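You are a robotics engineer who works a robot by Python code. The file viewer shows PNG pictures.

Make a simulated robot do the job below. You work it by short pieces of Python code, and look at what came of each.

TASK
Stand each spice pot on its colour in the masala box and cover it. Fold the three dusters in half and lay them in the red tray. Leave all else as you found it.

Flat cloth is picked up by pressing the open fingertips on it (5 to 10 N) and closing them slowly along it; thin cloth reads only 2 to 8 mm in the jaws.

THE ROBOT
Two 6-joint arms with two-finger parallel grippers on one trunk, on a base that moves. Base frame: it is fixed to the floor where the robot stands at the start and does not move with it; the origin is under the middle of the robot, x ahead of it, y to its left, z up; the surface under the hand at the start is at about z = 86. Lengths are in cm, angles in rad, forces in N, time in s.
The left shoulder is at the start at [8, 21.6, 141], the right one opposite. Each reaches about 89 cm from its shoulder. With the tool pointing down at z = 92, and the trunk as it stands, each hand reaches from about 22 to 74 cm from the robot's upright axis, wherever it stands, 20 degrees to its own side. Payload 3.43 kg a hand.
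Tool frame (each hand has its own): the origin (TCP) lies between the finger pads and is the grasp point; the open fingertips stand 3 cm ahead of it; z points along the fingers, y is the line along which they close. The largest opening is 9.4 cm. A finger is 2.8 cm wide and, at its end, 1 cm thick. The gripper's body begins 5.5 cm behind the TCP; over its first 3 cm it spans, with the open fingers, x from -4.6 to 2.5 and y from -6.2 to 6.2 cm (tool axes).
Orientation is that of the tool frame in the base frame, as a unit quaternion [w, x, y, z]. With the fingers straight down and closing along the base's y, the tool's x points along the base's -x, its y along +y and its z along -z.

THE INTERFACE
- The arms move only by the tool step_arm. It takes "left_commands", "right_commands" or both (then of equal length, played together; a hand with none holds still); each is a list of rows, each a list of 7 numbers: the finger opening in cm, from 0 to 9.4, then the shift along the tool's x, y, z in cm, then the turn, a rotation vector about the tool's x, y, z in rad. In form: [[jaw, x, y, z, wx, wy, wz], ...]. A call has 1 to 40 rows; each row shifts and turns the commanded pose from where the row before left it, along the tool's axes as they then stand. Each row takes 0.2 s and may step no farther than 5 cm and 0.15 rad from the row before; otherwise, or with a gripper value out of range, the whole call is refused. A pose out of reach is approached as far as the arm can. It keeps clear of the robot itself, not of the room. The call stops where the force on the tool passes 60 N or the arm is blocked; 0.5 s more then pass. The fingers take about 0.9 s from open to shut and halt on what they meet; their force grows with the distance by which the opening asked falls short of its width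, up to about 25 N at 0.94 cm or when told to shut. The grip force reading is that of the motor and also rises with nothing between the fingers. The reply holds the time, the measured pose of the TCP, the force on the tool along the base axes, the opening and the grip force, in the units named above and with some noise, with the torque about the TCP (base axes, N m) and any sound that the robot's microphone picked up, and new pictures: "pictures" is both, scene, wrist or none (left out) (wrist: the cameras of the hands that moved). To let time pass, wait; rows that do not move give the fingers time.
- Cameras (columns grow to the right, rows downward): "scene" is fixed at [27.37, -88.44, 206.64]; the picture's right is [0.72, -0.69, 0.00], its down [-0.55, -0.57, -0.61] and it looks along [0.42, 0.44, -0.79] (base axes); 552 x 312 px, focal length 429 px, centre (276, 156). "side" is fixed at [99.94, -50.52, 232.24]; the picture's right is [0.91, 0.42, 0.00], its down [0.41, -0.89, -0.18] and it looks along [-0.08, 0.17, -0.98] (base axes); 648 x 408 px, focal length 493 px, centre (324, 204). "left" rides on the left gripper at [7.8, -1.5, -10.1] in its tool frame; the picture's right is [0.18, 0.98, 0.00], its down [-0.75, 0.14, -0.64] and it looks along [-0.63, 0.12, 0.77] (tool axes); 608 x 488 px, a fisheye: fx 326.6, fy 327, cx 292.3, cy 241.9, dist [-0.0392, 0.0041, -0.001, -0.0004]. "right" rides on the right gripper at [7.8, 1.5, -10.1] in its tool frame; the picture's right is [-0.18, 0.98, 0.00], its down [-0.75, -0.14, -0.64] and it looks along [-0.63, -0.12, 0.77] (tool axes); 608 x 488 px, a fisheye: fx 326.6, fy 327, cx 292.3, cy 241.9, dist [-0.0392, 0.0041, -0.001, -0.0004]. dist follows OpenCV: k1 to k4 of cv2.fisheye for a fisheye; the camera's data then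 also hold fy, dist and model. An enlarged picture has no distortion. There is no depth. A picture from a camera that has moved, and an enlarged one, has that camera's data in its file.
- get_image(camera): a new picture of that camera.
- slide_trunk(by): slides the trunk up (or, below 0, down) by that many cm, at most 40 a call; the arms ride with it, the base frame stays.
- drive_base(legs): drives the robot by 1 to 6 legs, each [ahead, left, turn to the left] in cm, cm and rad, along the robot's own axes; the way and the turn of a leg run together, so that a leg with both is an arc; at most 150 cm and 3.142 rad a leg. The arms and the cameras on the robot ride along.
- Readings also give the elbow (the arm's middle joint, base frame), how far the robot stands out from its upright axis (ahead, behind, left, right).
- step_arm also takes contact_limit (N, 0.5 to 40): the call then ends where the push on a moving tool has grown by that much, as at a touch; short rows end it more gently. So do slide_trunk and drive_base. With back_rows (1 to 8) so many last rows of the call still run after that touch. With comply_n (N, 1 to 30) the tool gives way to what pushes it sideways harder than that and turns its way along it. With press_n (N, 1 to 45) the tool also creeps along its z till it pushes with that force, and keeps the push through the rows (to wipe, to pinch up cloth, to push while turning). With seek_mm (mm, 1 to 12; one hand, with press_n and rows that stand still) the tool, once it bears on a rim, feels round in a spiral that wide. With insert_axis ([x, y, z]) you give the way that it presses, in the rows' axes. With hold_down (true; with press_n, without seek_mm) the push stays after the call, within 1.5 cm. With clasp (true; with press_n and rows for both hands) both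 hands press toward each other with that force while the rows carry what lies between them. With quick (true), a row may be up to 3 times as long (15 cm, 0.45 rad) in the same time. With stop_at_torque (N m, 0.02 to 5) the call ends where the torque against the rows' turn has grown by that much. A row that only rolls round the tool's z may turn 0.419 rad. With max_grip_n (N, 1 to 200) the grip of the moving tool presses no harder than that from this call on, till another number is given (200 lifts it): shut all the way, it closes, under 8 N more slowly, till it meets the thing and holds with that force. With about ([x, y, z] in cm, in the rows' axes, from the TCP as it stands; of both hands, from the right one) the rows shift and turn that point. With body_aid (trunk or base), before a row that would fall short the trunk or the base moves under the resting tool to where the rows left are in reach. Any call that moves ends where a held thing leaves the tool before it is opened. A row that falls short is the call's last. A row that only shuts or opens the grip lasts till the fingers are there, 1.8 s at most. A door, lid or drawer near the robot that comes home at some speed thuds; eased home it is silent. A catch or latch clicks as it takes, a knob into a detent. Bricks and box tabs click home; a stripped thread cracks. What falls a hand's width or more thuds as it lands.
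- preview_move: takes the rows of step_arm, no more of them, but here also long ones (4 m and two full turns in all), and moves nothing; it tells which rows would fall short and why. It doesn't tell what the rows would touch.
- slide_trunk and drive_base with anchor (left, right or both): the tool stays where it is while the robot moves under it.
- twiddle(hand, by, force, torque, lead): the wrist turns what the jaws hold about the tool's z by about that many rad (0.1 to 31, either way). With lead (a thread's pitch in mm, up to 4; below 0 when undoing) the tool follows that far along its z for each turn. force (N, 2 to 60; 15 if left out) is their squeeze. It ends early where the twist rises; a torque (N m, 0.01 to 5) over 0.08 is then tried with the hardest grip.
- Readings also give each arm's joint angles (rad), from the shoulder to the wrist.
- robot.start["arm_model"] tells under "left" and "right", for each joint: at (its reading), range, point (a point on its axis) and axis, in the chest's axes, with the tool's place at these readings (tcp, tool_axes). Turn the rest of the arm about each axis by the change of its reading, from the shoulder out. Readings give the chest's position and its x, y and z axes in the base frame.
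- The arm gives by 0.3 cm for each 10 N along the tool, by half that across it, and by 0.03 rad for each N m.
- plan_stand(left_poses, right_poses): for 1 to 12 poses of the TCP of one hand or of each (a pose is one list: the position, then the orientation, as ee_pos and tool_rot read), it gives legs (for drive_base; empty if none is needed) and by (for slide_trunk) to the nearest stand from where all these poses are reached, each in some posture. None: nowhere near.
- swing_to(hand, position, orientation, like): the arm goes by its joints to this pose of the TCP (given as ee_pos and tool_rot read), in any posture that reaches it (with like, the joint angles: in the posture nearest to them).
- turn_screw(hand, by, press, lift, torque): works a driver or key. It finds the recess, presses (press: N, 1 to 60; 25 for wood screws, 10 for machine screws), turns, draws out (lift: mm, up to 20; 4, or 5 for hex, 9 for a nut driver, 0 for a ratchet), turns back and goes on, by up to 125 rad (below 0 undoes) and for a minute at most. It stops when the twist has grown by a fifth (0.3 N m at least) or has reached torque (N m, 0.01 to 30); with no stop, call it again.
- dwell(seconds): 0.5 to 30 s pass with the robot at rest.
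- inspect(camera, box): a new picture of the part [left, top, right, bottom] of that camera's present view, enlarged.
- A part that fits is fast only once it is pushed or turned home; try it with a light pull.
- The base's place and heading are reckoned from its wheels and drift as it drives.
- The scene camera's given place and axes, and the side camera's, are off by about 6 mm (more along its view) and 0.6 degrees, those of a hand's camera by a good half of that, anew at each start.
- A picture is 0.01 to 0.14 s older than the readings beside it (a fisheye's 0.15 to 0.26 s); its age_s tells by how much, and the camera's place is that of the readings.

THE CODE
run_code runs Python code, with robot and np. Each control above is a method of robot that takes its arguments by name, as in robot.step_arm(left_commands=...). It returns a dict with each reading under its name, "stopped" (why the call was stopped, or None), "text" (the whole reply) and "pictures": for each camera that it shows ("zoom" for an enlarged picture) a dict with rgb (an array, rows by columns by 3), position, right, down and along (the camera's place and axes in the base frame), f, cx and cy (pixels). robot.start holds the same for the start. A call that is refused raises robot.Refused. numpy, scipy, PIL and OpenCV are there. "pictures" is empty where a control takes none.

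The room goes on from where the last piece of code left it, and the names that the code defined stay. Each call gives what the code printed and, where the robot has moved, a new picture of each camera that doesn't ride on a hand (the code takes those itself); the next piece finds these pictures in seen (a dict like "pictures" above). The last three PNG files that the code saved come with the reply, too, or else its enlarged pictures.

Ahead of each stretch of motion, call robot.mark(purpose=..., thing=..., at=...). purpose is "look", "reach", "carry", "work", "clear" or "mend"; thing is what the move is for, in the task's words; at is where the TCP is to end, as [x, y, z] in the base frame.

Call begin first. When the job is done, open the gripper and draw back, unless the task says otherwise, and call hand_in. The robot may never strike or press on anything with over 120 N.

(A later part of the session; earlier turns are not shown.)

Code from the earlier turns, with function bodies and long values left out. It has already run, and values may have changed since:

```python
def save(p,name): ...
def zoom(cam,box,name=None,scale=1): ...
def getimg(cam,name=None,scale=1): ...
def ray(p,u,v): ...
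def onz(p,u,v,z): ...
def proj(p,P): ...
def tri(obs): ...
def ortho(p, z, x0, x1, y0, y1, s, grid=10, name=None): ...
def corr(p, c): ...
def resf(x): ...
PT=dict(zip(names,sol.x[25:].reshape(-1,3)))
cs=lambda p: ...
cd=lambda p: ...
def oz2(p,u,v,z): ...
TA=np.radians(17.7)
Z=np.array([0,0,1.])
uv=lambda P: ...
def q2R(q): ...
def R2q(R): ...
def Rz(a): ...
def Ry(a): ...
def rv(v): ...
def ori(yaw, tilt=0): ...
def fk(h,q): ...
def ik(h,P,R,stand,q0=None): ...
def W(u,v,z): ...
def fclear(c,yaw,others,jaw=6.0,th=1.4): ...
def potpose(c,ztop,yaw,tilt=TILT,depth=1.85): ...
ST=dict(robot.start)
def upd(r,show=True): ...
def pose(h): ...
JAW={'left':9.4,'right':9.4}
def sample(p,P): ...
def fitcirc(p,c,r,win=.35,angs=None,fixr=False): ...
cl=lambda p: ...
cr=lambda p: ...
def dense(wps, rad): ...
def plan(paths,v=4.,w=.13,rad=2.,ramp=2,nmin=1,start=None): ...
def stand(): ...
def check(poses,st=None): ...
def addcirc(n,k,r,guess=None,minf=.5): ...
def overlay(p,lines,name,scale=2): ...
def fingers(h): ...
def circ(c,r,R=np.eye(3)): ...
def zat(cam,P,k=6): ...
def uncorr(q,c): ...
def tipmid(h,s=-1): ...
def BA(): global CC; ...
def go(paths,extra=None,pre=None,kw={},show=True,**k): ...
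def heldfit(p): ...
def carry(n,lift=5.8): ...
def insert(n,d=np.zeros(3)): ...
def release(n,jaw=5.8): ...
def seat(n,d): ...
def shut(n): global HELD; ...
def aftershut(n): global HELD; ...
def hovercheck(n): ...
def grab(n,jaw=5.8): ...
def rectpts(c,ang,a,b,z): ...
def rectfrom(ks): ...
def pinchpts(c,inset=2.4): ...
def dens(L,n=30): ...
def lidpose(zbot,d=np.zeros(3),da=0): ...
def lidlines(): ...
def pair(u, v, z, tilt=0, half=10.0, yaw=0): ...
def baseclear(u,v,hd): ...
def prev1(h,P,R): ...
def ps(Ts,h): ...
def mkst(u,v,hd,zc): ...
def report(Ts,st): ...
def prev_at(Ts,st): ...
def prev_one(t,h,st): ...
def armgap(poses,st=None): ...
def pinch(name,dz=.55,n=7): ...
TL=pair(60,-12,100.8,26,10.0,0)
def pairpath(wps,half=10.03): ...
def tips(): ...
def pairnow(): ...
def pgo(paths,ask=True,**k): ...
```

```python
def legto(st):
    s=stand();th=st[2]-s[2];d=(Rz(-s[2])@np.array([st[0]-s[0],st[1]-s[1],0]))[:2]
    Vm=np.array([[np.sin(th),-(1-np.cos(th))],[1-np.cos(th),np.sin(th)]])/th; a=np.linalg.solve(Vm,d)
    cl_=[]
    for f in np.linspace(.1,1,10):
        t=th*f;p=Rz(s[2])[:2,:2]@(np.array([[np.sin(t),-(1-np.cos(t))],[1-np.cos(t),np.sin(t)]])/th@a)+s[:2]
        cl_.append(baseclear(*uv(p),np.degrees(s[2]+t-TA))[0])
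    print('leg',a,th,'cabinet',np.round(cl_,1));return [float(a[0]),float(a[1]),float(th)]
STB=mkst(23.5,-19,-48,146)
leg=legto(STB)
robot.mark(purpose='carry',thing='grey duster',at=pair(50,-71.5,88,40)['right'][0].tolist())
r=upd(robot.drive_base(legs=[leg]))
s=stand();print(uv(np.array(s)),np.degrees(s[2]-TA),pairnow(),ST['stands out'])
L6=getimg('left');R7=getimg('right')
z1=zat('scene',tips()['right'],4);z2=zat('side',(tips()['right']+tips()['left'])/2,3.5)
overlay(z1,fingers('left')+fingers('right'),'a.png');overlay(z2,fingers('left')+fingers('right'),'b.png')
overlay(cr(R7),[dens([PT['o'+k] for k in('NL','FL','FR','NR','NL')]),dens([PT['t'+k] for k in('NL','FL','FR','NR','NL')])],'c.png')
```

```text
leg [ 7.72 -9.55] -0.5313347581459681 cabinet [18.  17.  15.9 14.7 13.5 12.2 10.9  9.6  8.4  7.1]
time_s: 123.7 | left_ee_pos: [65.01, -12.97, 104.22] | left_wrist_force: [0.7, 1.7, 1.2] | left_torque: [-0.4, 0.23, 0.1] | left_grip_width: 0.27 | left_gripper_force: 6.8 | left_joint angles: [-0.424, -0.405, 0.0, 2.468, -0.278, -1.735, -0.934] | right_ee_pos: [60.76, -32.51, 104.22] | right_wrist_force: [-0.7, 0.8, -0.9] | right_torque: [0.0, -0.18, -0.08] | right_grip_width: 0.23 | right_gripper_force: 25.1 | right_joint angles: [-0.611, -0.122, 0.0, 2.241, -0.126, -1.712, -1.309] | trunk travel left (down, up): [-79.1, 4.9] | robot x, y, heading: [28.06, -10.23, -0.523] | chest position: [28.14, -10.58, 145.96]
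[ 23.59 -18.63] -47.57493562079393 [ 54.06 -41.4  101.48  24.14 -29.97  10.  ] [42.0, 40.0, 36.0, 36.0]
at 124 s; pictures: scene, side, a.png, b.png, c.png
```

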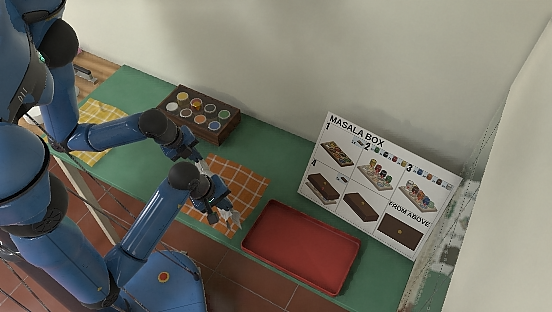

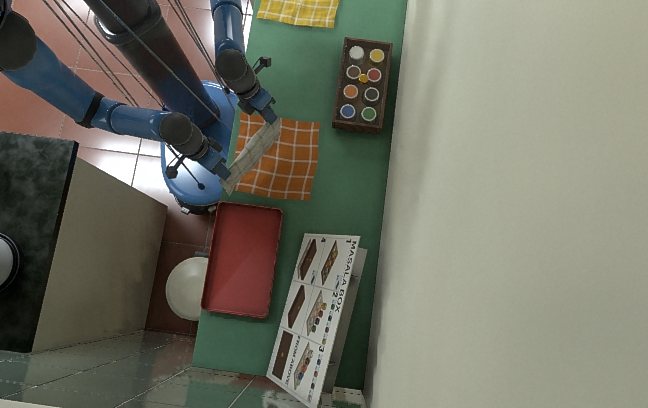

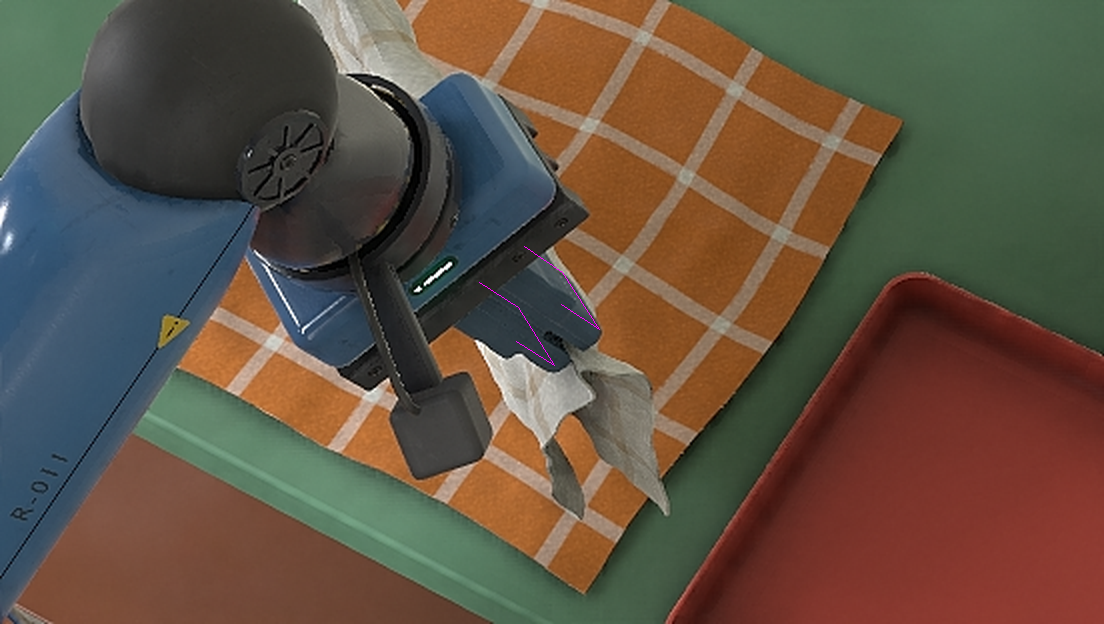

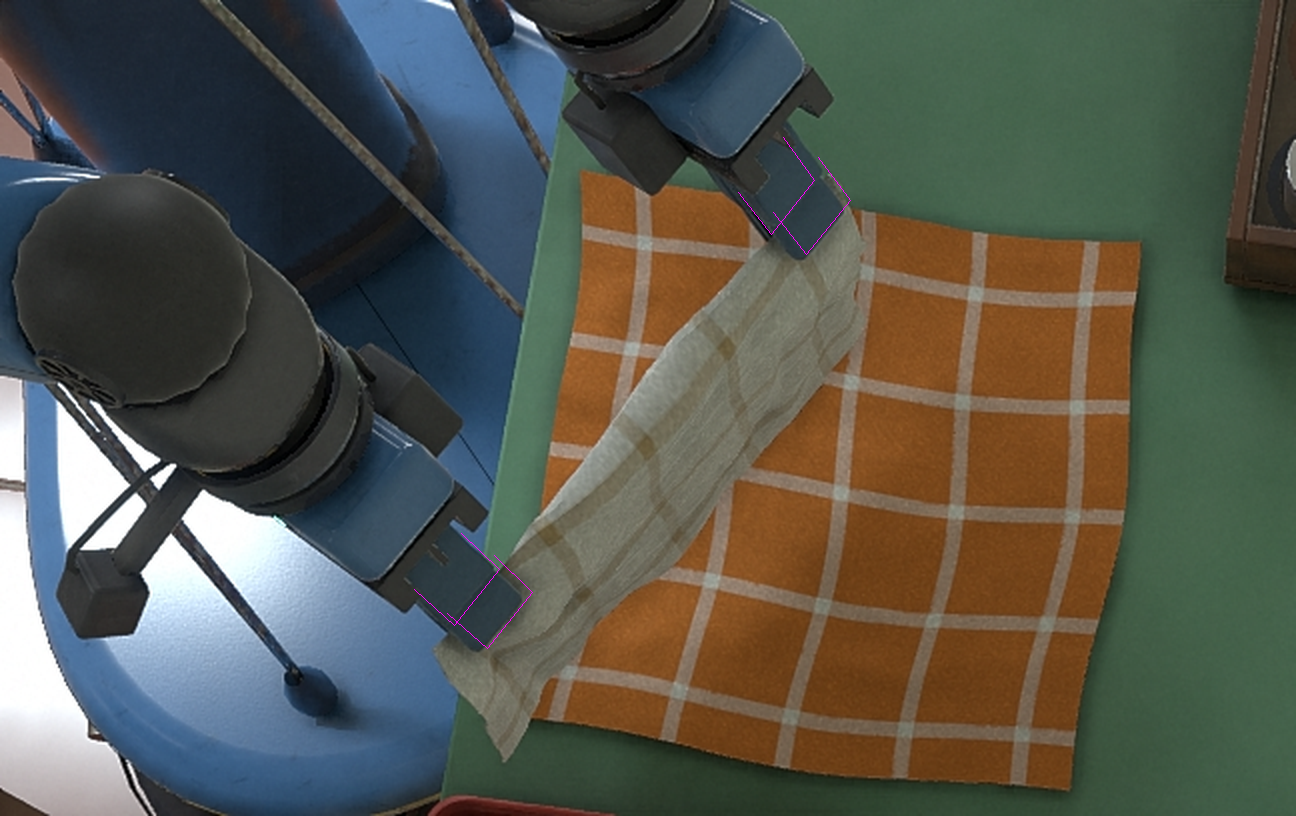

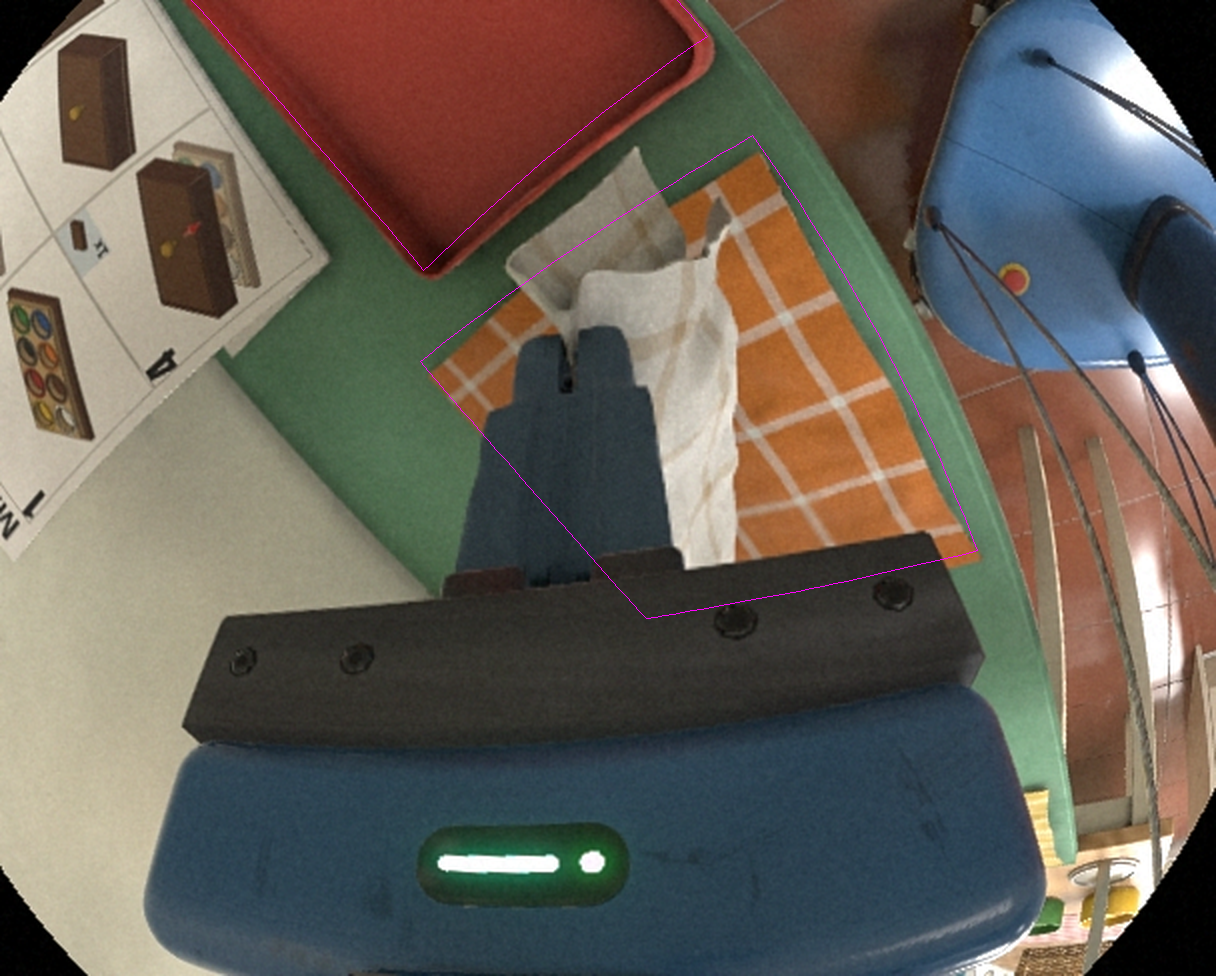

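```python
def bodycheck(poses,st=None):
    st=st or stand()
    for h,sg in(('left',1),('right',-1)):
        q=ST[h+'_joint angles'];o=[]
        for P,R in poses[h]:
            q,e,m,pt=ik(h,P,R,st,q);E=Rz(-st[2])@(pt[2]-[st[0],st[1],0]);o.append((sg*q[0],np.hypot(E[0]+8,E[1]),e,m))
        o=np.array(o);print(h,'inward %.2f elbow-trunk %.1f'%(o[:,0].min(),o[:,1].min()))
        assert o[:,0].min()>-1.01 and o[:,1].min()>21.6 and o[:,2].max()<.1 and o[1:,3].min()>0
def pgo(paths,**k):
    rows,poses=plan(paths,**{a:b for a,b in k.items() if a not in('pre','extra','kw')});check(poses);bodycheck(poses);g=armgap(poses).min();print('gap',g);assert g>=17
    return go(paths,**k)
VT=-70.8
full=pairpath([(66.3,VT,101.8,26,0,0),(66.3,VT,98.2,26,0,0),(61,VT,96,30,0,0),(56,VT,92.5,35,0,0),(52.5,VT,89.6,39,0,0),(49.9,VT,88.3,40,0,0),(48,VT,90.6,40,0,0)],10.0)
rows,poses=plan(full);check(poses);bodycheck(poses);print(armgap(poses))
pgo(pairpath([(66.3,VT,101.8,26,0,0),(66.3,VT,98.2,26,0,0)],10.0),v=2.8,w=.1,ramp=3,rad=1.5)
print(pairnow())
getimg('left','a.png',2);getimg('right','b.png',2);overlay(zat('side',W(60,VT,92),3),[],'c.png')
```

```text
left 18 rows; err 0.01 margin 0.099 (after first 0.123) elbow 0.88..2.47 elbow z 110 [-0.97  0.52  0.    0.92 -0.68 -1.62  0.26]
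right 18 rows; err 0.01 margin 0.193 (after first 0.193) elbow 0.84..2.24 elbow z 110 [ 0.3   0.31  0.    1.26  0.65 -1.28 -2.8 ]
left inward -0.97 elbow-trunk 26.5
right inward -0.30 elbow-trunk 26.8
[20. 20. 20. 20. 19. 19. 18. 17. 17. 16. 15. 14. 14. 13. 12. 11. 10.  9.
  9.]
left 17 rows; err 0.01 margin 0.099 (after first 0.111) elbow 1.31..2.47 elbow z 110 [-0.53  0.49  0.    1.31 -0.45 -1.68 -0.29]
right 17 rows; err 0.01 margin 0.294 (after first 0.298) elbow 0.80..2.24 elbow z 110 [-0.06  0.78  0.    0.8   0.33 -1.26 -2.39]
left inward -0.53 elbow-trunk 26.4
right inward 0.06 elbow-trunk 26.8
gap 14.0
Traceback (most recent call last):
  File "code47", line 16, in <module>
    pgo(pairpath([(66.3,VT,101.8,26,0,0),(66.3,VT,98.2,26,0,0)],10.0),v=2.8,w=.1,ramp=3,rad=1.5)
    ~~~^^^^^^^^^^^^^^^^^^^^^^^^^^^^^^^^^^^^^^^^^^^^^^^^^^^^^^^^^^^^^^^^^^^^^^^^^^^^^^^^^^^^^^^^^
  File "code47", line 11, in pgo
    rows,poses=plan(paths,**{a:b for a,b in k.items() if a not in('pre','extra','kw')});check(poses);bodycheck(poses);g=armgap(poses).min();print('gap',g);assert g>=17
                                                                                                                                                                  ^^^^^
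AssertionError
at 124 s; pictures: none, as the robot has not moved
```

```python
def pair(u,v,z,tilt=0,half=10.,yaw=0):
    out={};a=TA+np.radians(yaw);l=np.array([-np.sin(a),np.cos(a),0]);f=np.array([np.cos(a),np.sin(a),0])
    tl,tr,ro=tilt if hasattr(tilt,'__len__') else (tilt,tilt,0)
    for h,s,t,r_ in(('left',1,tl,ro),('right',-1,tr,0)):
        R=rv(-l*np.radians(t))@rv(-f*np.radians(r_))@ori(yaw-90*s); out[h]=(W(u,v,z)+s*half*l-3*R[:,2],R)
    return out
def laypath(dz=0,v=None):
    v=VT if v is None else v
    return [(66.3,v,101.8,(17,29,4),0,0),(66.3,v,98.2,(17,29,4),0,0),(61,v,96,(21,33,5),0,0),(56,v,92.5+dz*.5,(25,38,6),0,0),(52.5,v,89.6+dz,(28,41,7),0,0),(49.9,v,88.3+dz,(29,42,7),0,0)]
def outpath(dz=0,v=None):
    v=VT if v is None else v
    return [(48.4,v,90.4+dz,(27,41,7),0,2.2)]
full=pairpath(laypath()+outpath(),10.0)
print(uv(full['left'][-1][1][:,2]))
rows,poses=plan(full);check(poses);bodycheck(poses);print(armgap(poses))
def pgo(paths,**k):
    rows,poses=plan(paths,**{a:b for a,b in k.items() if a not in('pre','extra','kw')});check(poses);bodycheck(poses);g=armgap(poses).min();print('gap',g);assert g>=14
    return go(paths,**k)
assert armgap(poses).min()>=14
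pgo(pairpath(laypath()[:2],10.0),v=2.8,w=.1,ramp=3,rad=1.5)
print(pairnow())
getimg('left','a.png',2);getimg('right','b.png',2);overlay(zat('side',W(60,VT,92),3),[],'c.png')
```

```text
[ 0.45 -0.12]
left 18 rows; err 0.00 margin 0.099 (after first 0.122) elbow 1.20..2.47 elbow z 110 [-0.89  0.37  0.    1.24 -0.48 -1.55  0.11]
right 18 rows; err 0.01 margin 0.169 (after first 0.169) elbow 0.89..2.24 elbow z 110 [ 0.29  0.31  0.    1.24  0.67 -1.27 -2.81]
left inward -0.89 elbow-trunk 26.3
right inward -0.29 elbow-trunk 26.8
[20. 20. 20. 20. 20. 19. 20. 20. 20. 19. 19. 19. 18. 17. 17. 16. 15. 14.
 14.]
left 17 rows; err 0.01 margin 0.099 (after first 0.111) elbow 1.38..2.47 elbow z 110 [-0.45  0.47  0.    1.38 -0.26 -1.69 -0.35]
right 17 rows; err 0.01 margin 0.294 (after first 0.299) elbow 0.85..2.24 elbow z 110 [-0.05  0.74  0.    0.85  0.37 -1.24 -2.41]
left inward -0.45 elbow-trunk 26.3
right inward 0.05 elbow-trunk 26.8
gap 19.0
left t 127.9 at [ 80.77 -37.71 101.04] err [ 0.02  0.12 -0.02] [-0.3   0.11 -0.28] jaw 0.27 6.0 F [1.1, 1.4, 1.9] chest [28.15, -10.47, 145.97]
right t 127.9 at [ 86.34 -57.14 100.87] err [-0.    0.12  0.05] [-0.26 -0.31  0.04] jaw 0.23 25.0 F [-0.5, 0.5, -0.3] chest [28.15, -10.47, 145.97]
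[ 66.34 -70.7   98.21  17.32  -0.    10.  ]
at 129 s; pictures: scene, side, a.png, b.png, c.png
```

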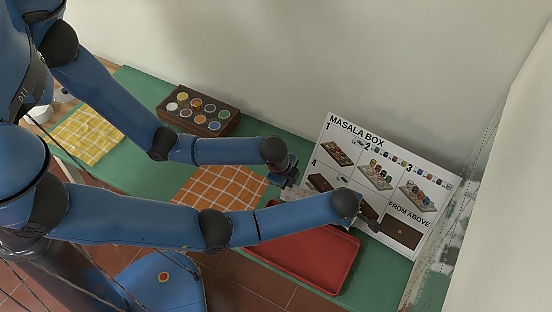

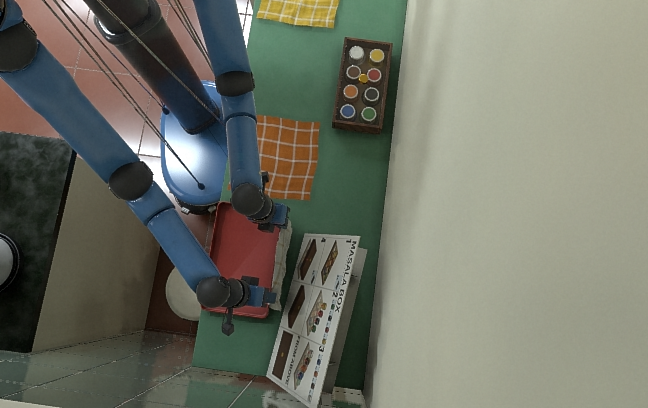

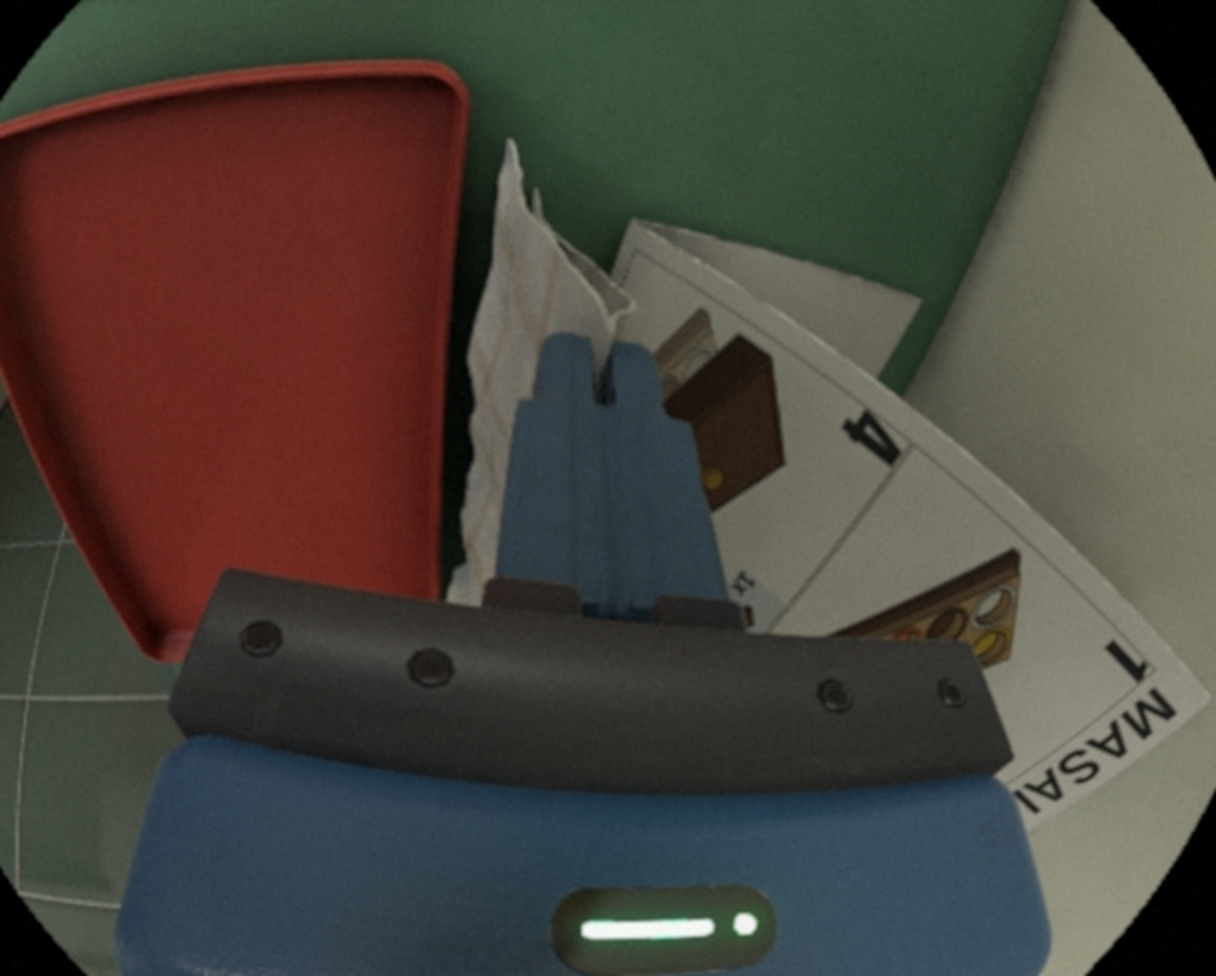

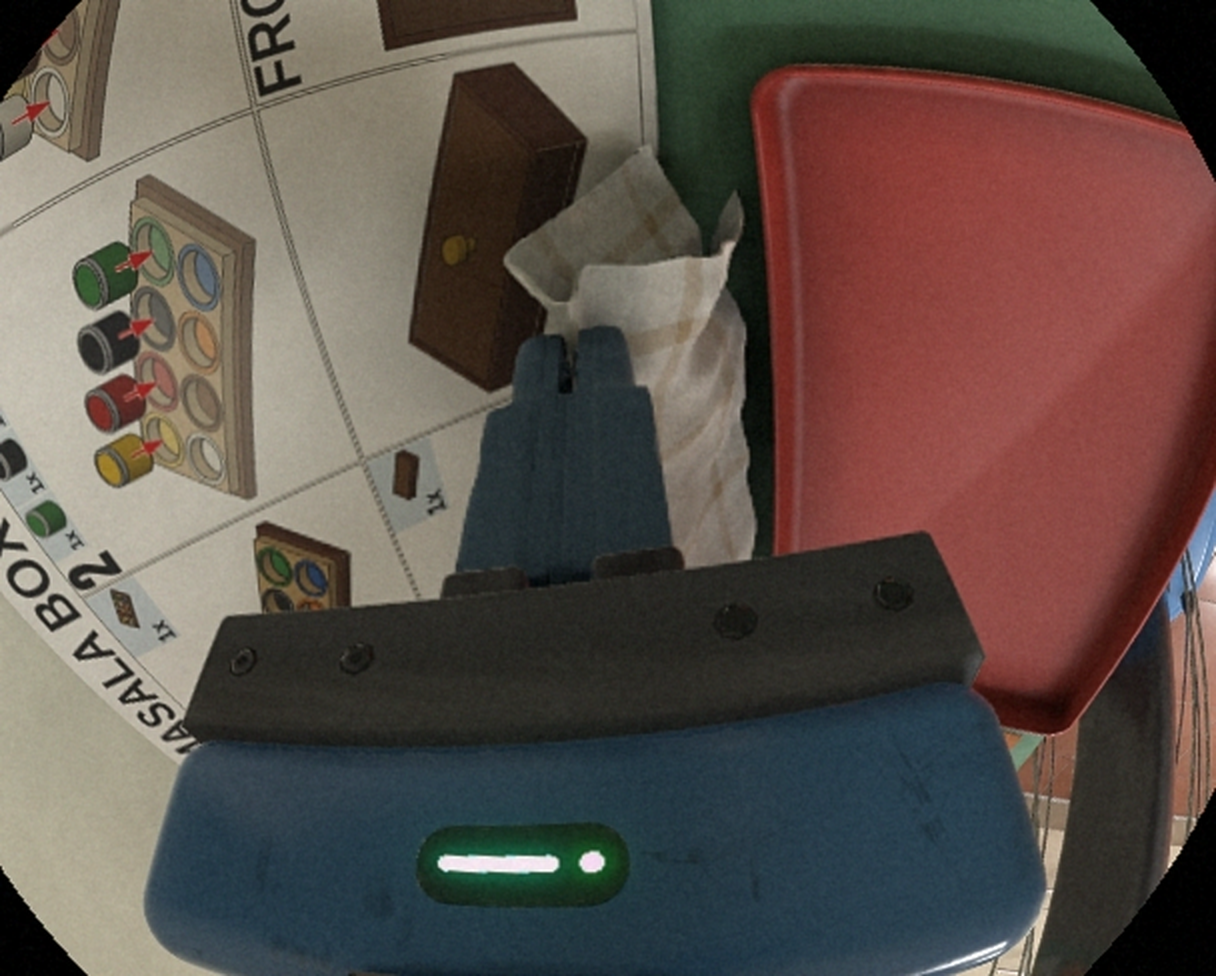

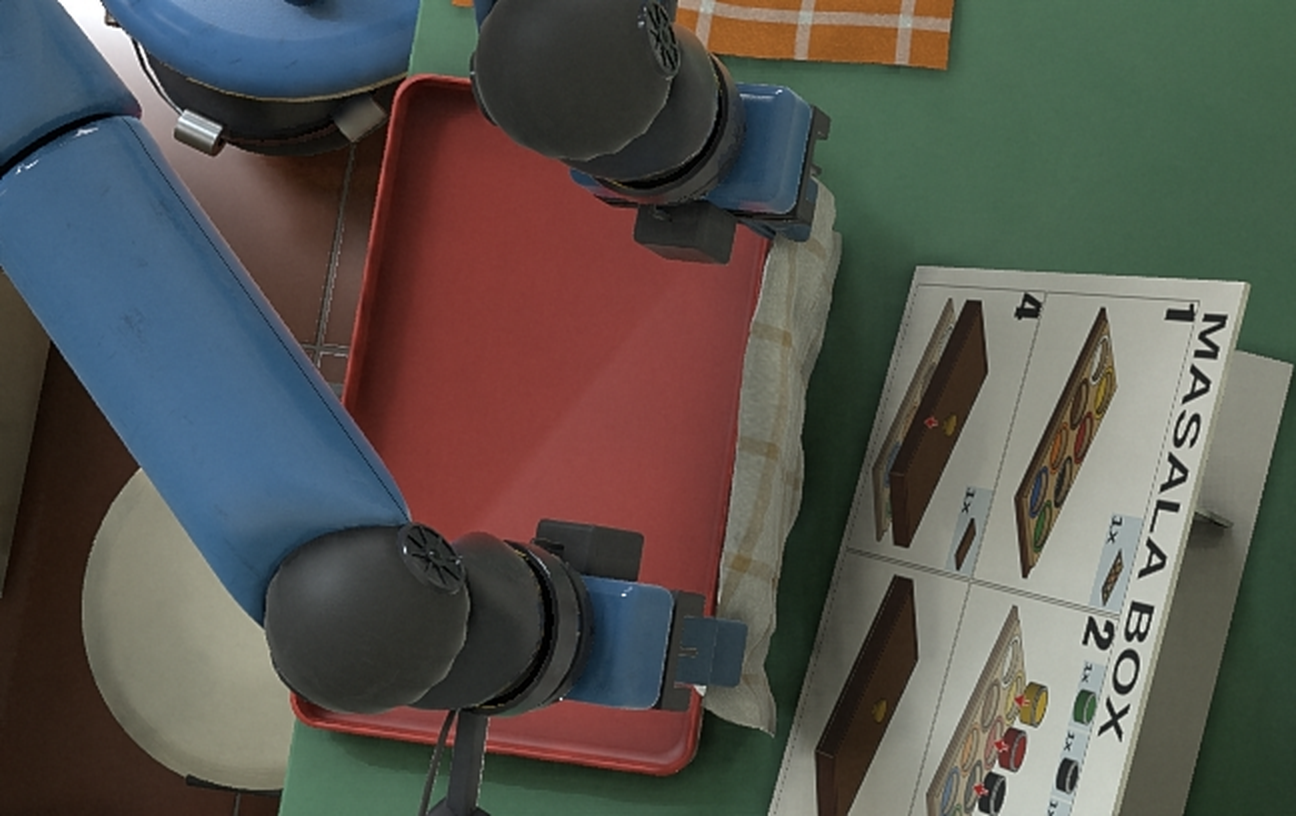

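```python
pgo(pairpath(laypath()[2:],10.0),v=1.5,w=.08,ramp=2,rad=2)
print(pairnow())
getimg('left','a.png',2);getimg('right','b.png',2);overlay(zat('side',W(55,VT,88),3),[],'c.png')
```

```text
left 16 rows; err 0.01 margin 0.319 (after first 0.322) elbow 1.15..1.40 elbow z 113 [-0.87  0.38  0.    1.15 -0.52 -1.48  0.14]
right 16 rows; err 0.02 margin 0.140 (after first 0.140) elbow 0.86..1.12 elbow z 113 [ 0.27  0.34  0.    1.11  0.7  -1.17 -2.86]
left inward -0.87 elbow-trunk 28.2
right inward -0.27 elbow-trunk 40.4
gap 14.0
left t 132.2 at [ 64.62 -42.9   90.91] err [ 0.08 -0.06  0.01] [0.07 0.29 0.61] jaw 0.27 6.4 F [3.5, 0.9, 1.9] chest [28.14, -10.46, 145.97]
right t 132.2 at [ 70.17 -62.35  90.59] err [-0.02  0.06  0.06] [-0.15  0.41 -0.22] jaw 0.23 24.7 F [1.2, 1.9, 0.1] chest [28.14, -10.46, 145.97]
[ 49.92 -70.8   88.32  29.47  -0.21   9.94]
at 132 s; pictures: scene, side, a.png, b.png, c.png
```

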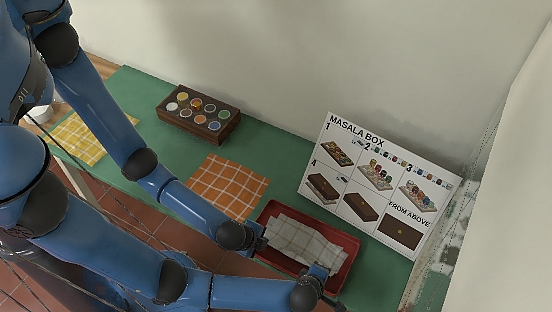

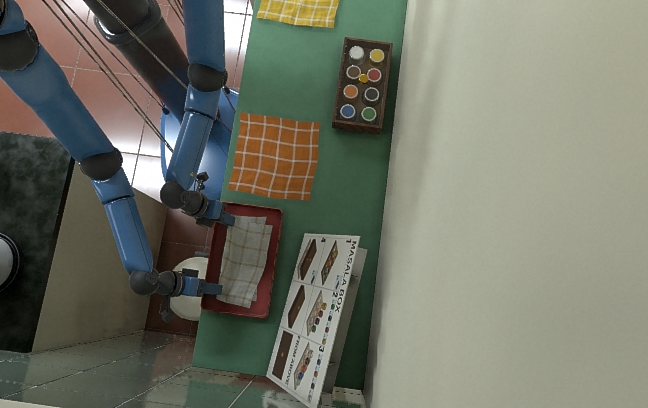

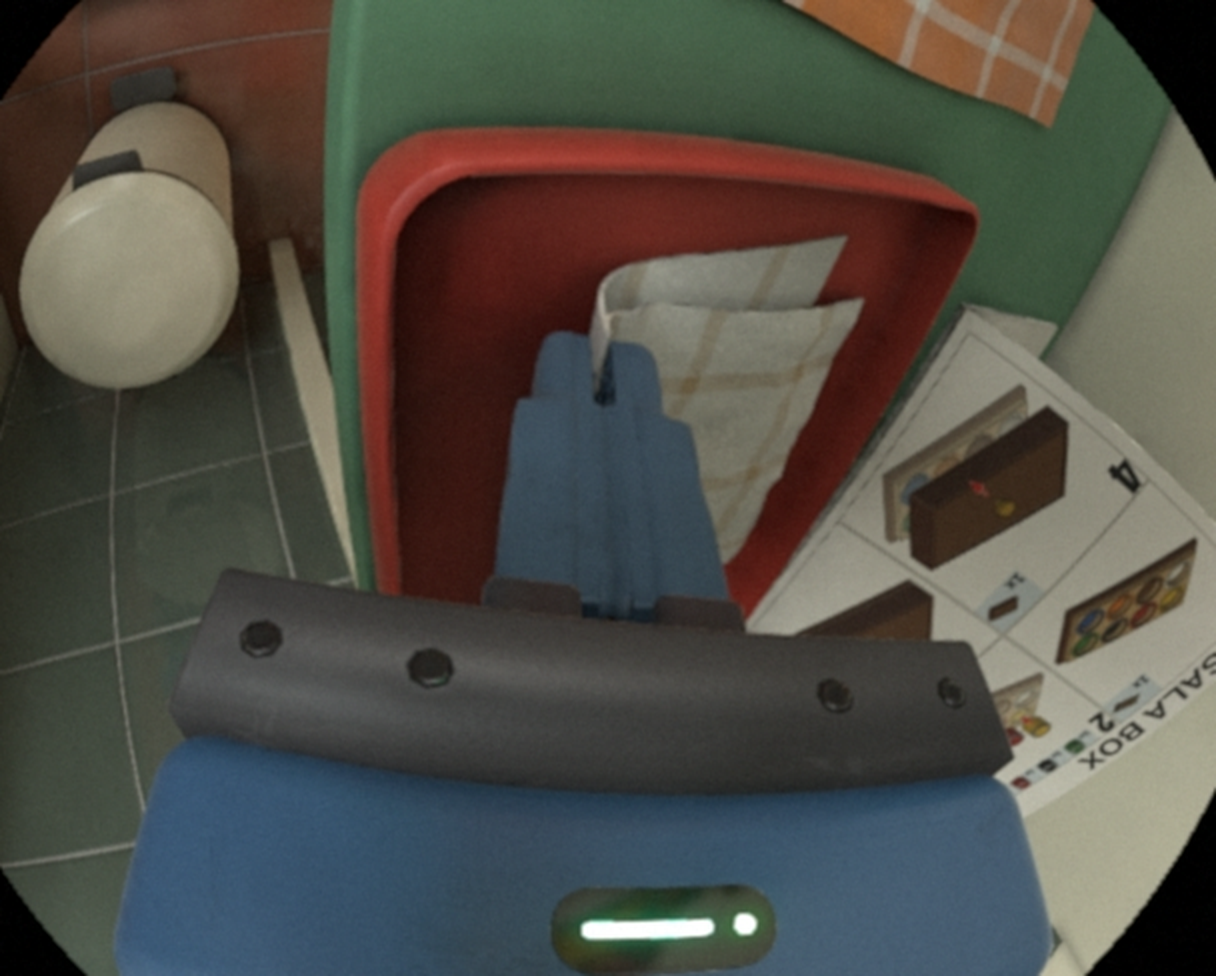

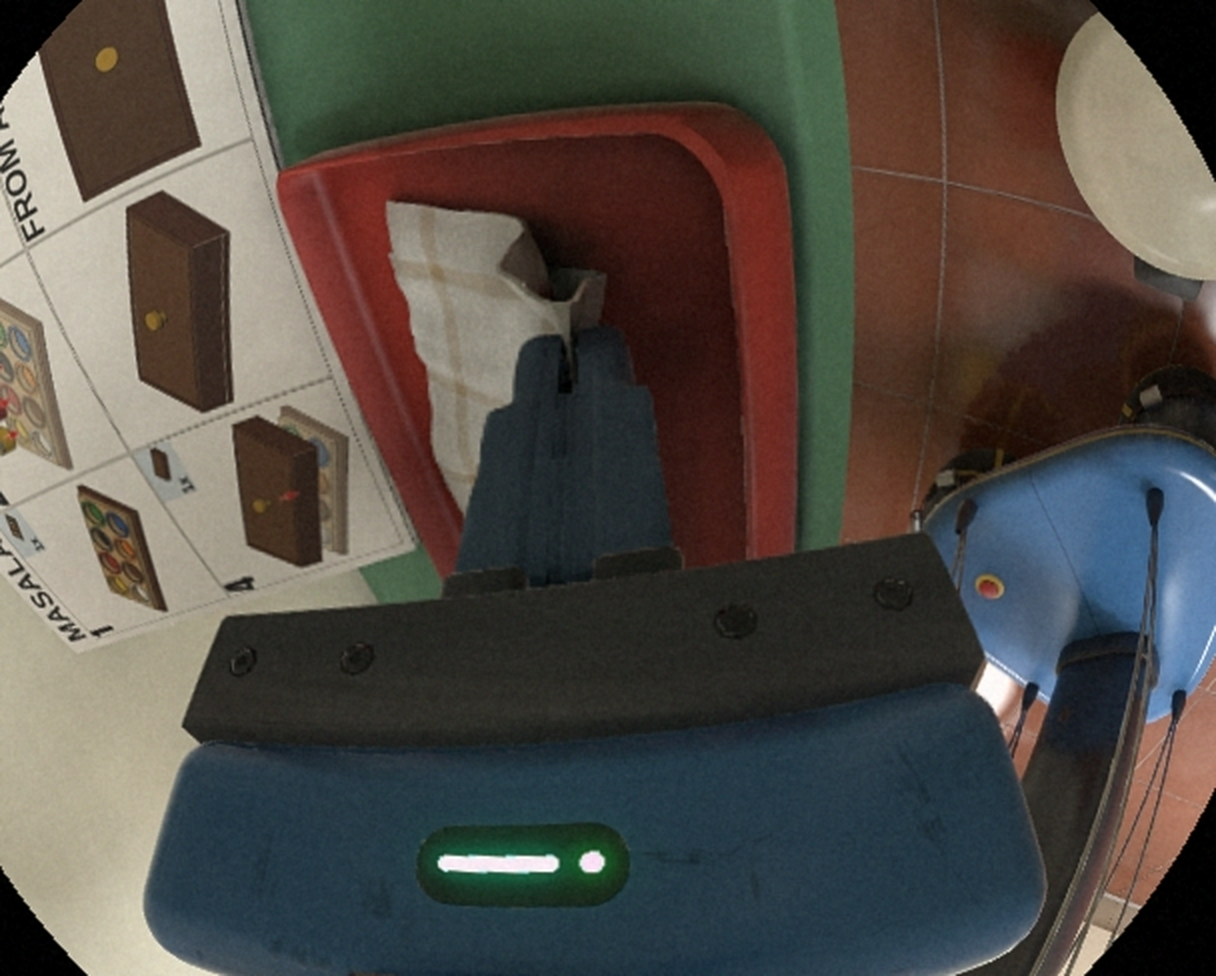

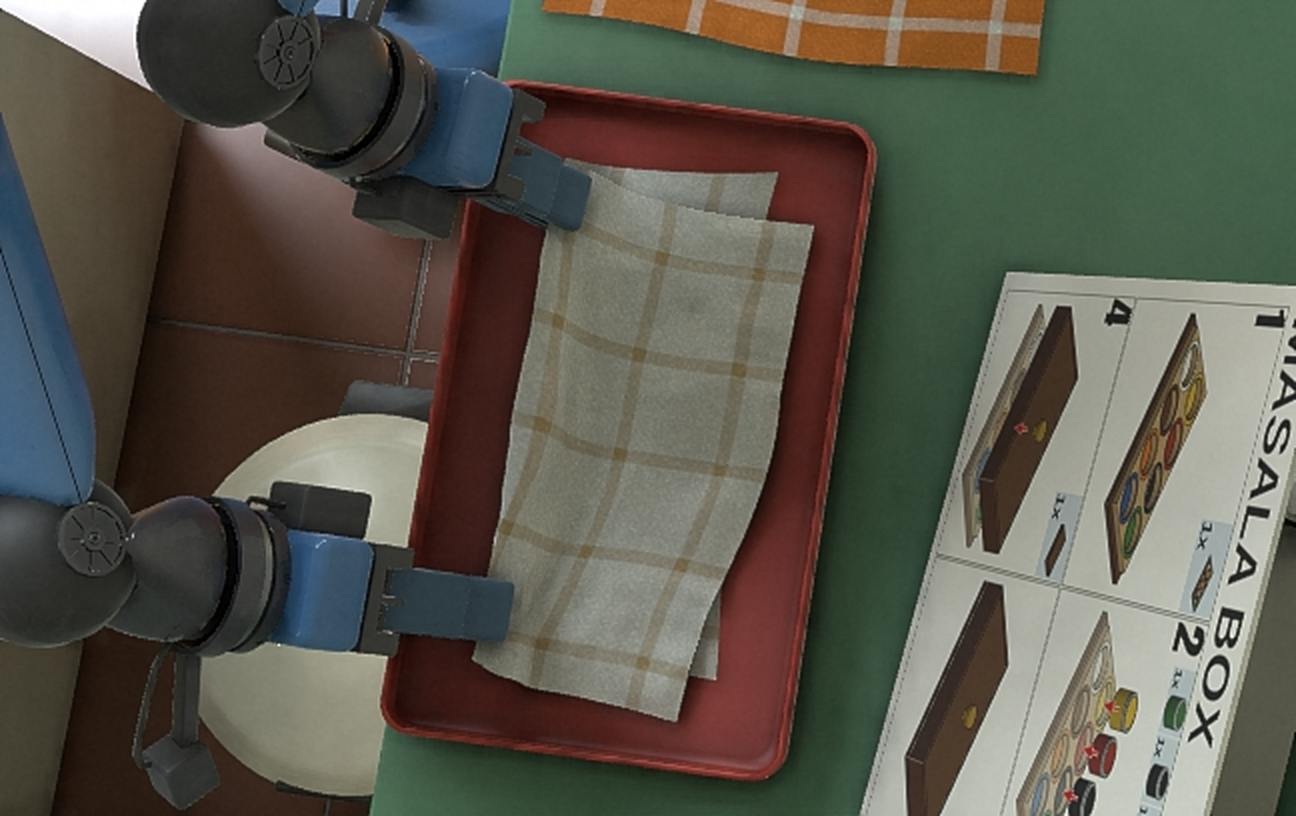

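```python
def letgo(name,dz=0,v=None):
    p=pairpath(outpath(dz,v),10.0)
    robot.mark(purpose='clear',thing=name+' duster',at=p['right'][-1][0].tolist())
    JAW.update(left=2.2,right=2.2)
    return go(p,pre=[2.2],v=1.2,ramp=0)
letgo('grey')
Lg=getimg('left','a.png',2);Rg_=getimg('right','b.png',2);zt=zat('side',W(55,VT,87),3.6);overlay(zt,[],'c.png')
za_=zat('side',W(66,-11,88),2.6);zb_=zat('side',W(60,-11,88),3)
for k,a,b in[('NL',(380,139),(495,159)),('FL',(779,211),(886,254)),('NR',(296,513),(378,585)),('FR',(706,590),(769,685))]:
    A=uv(oz2(za_,*a,86.5));B=uv(oz2(zb_,*b,86.5));print(k,A,B,B-A)
```

```text
left t 134.0 at [ 63.12 -43.24  93.02] err [-0.08  0.03 -0.03] [ 0.16 -0.44 -0.31] jaw 2.17 0.0 F [5.4, 1.2, -0.8] chest [28.14, -10.47, 145.96]
right t 134.0 at [ 68.73 -62.91  92.71] err [-0.07 -0.05  0.05] [ 0.38 -0.09  0.15] jaw 2.22 0.1 F [1.0, 0.4, -0.6] chest [28.14, -10.47, 145.96]
NL [47.28  2.65] [49.66  3.01] [2.38 0.36]
FL [72.32  0.84] [71.12  0.07] [-1.2  -0.77]
NR [ 45.86 -22.13] [ 47.09 -21.63] [1.22 0.5 ]
FR [ 70.92 -23.97] [ 68.03 -24.59] [-2.89 -0.62]
at 134 s; pictures: scene, side, a.png, b.png, c.png
```

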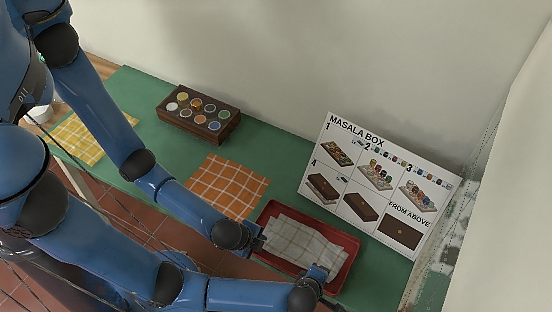

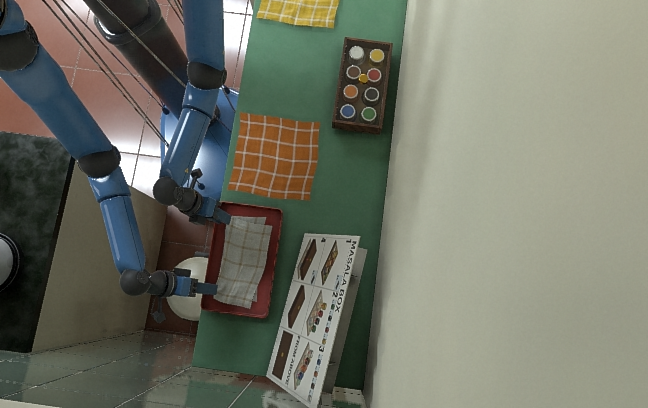

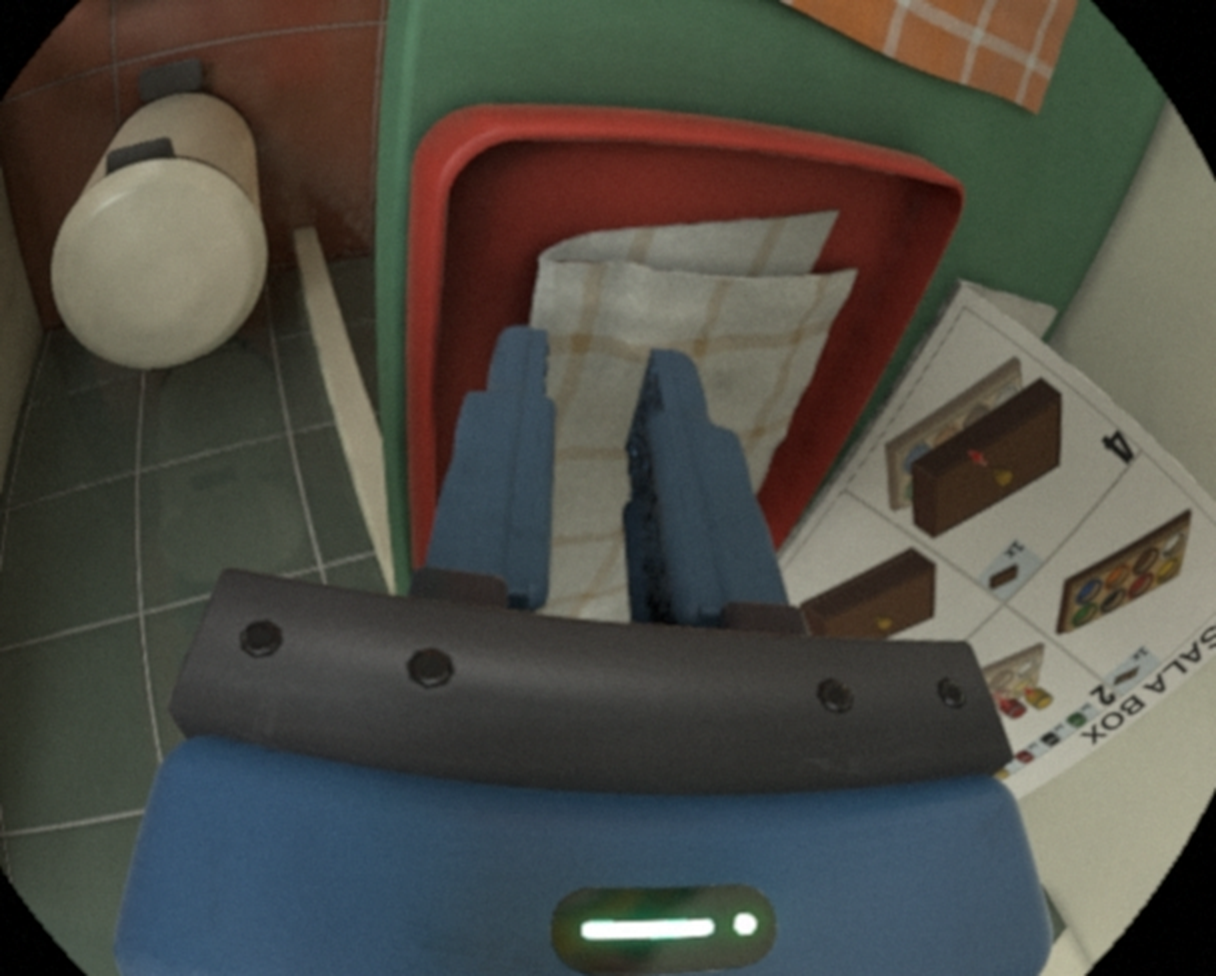

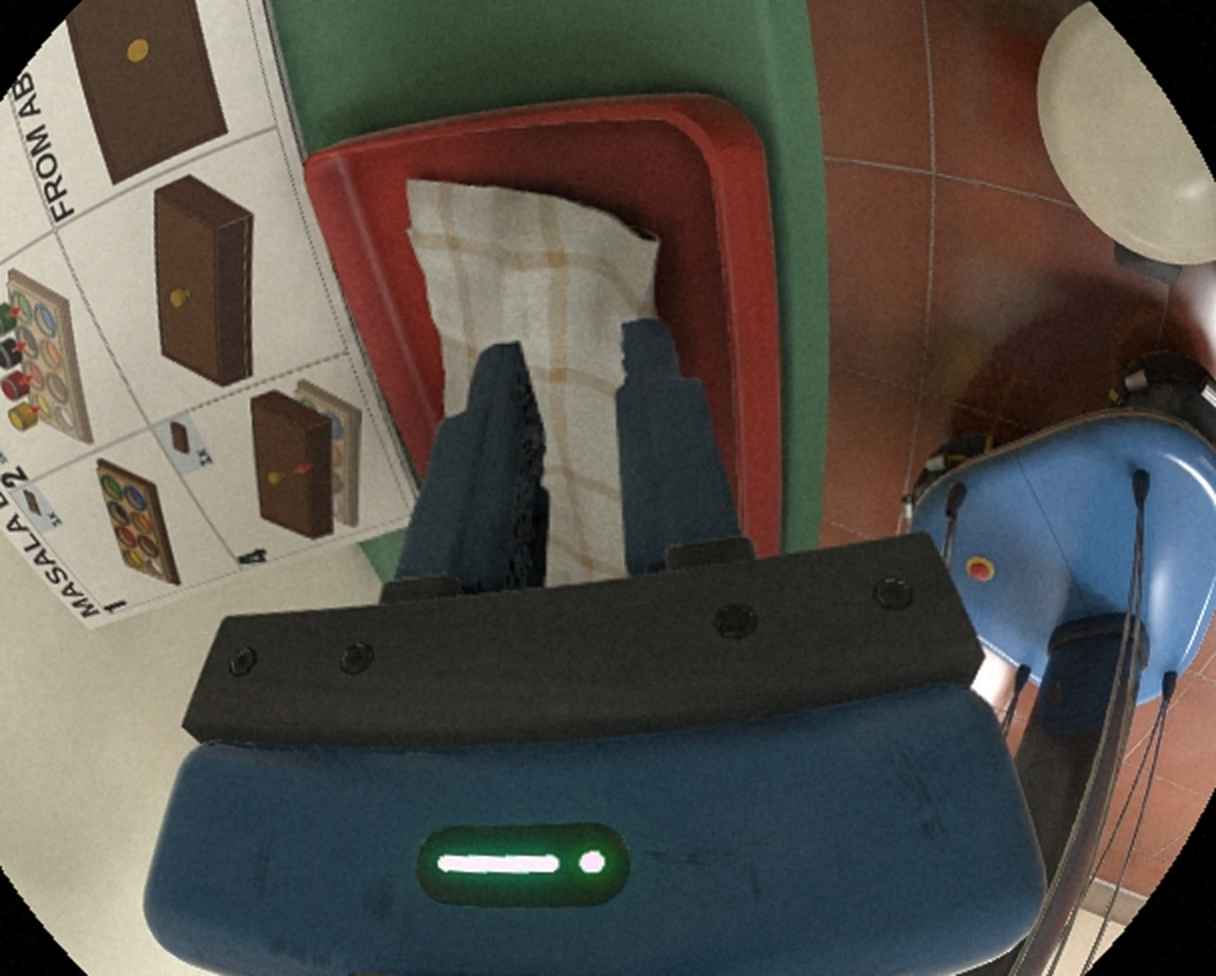

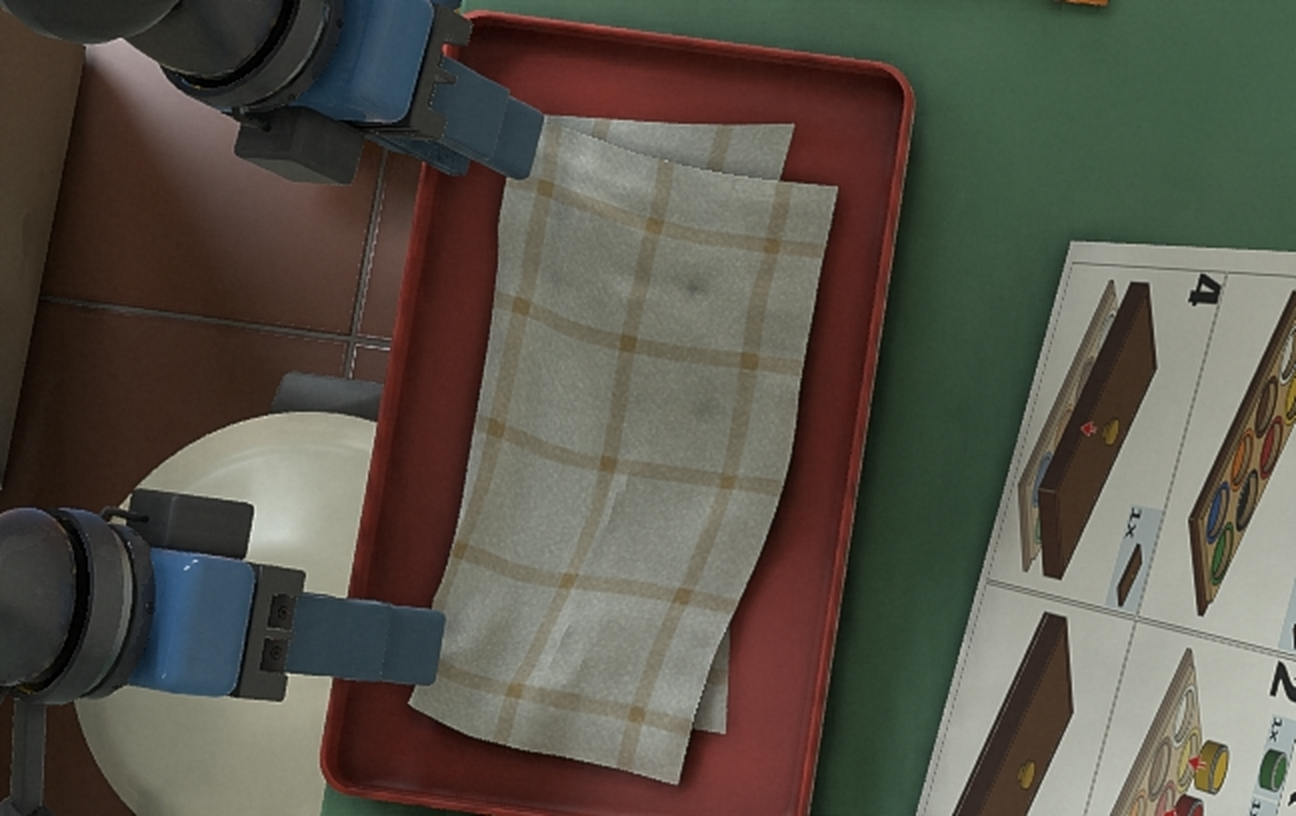

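```python
G={k:oz2(zt,*w,86.8) for k,w in dict(TL=(837,186),BL=(794,124),TR=(678,785),BR=(726,733),fR=(409,705),fL=(545,116)).items()}
for k in G: print(k,uv(G[k]))
print('left cam',[uv(oz2(cl(Lg),*w,86.8)) for w in[(856,270),(838,211)]],'right cam',uv(oz2(cr(Rg_),407,180,86.8)))
zs=zat('scene',W(55,VT,87),4)
overlay(zt,fingers('left')+fingers('right'),'a.png');overlay(zs,fingers('left')+fingers('right')+[circ(G[k],.15) for k in G],'b.png')
```

```text
TL [ 61.32 -60.65]
BL [ 59.18 -58.3 ]
TR [ 58.42 -85.4 ]
BR [ 60.03 -83.14]
fR [ 47.19 -83.62]
fL [ 48.88 -59.23]
left cam [array([ 61.49, -60.11]), array([ 59.07, -57.67])] right cam [ 59.01 -84.65]
at 134 s; pictures: a.png, b.png
```

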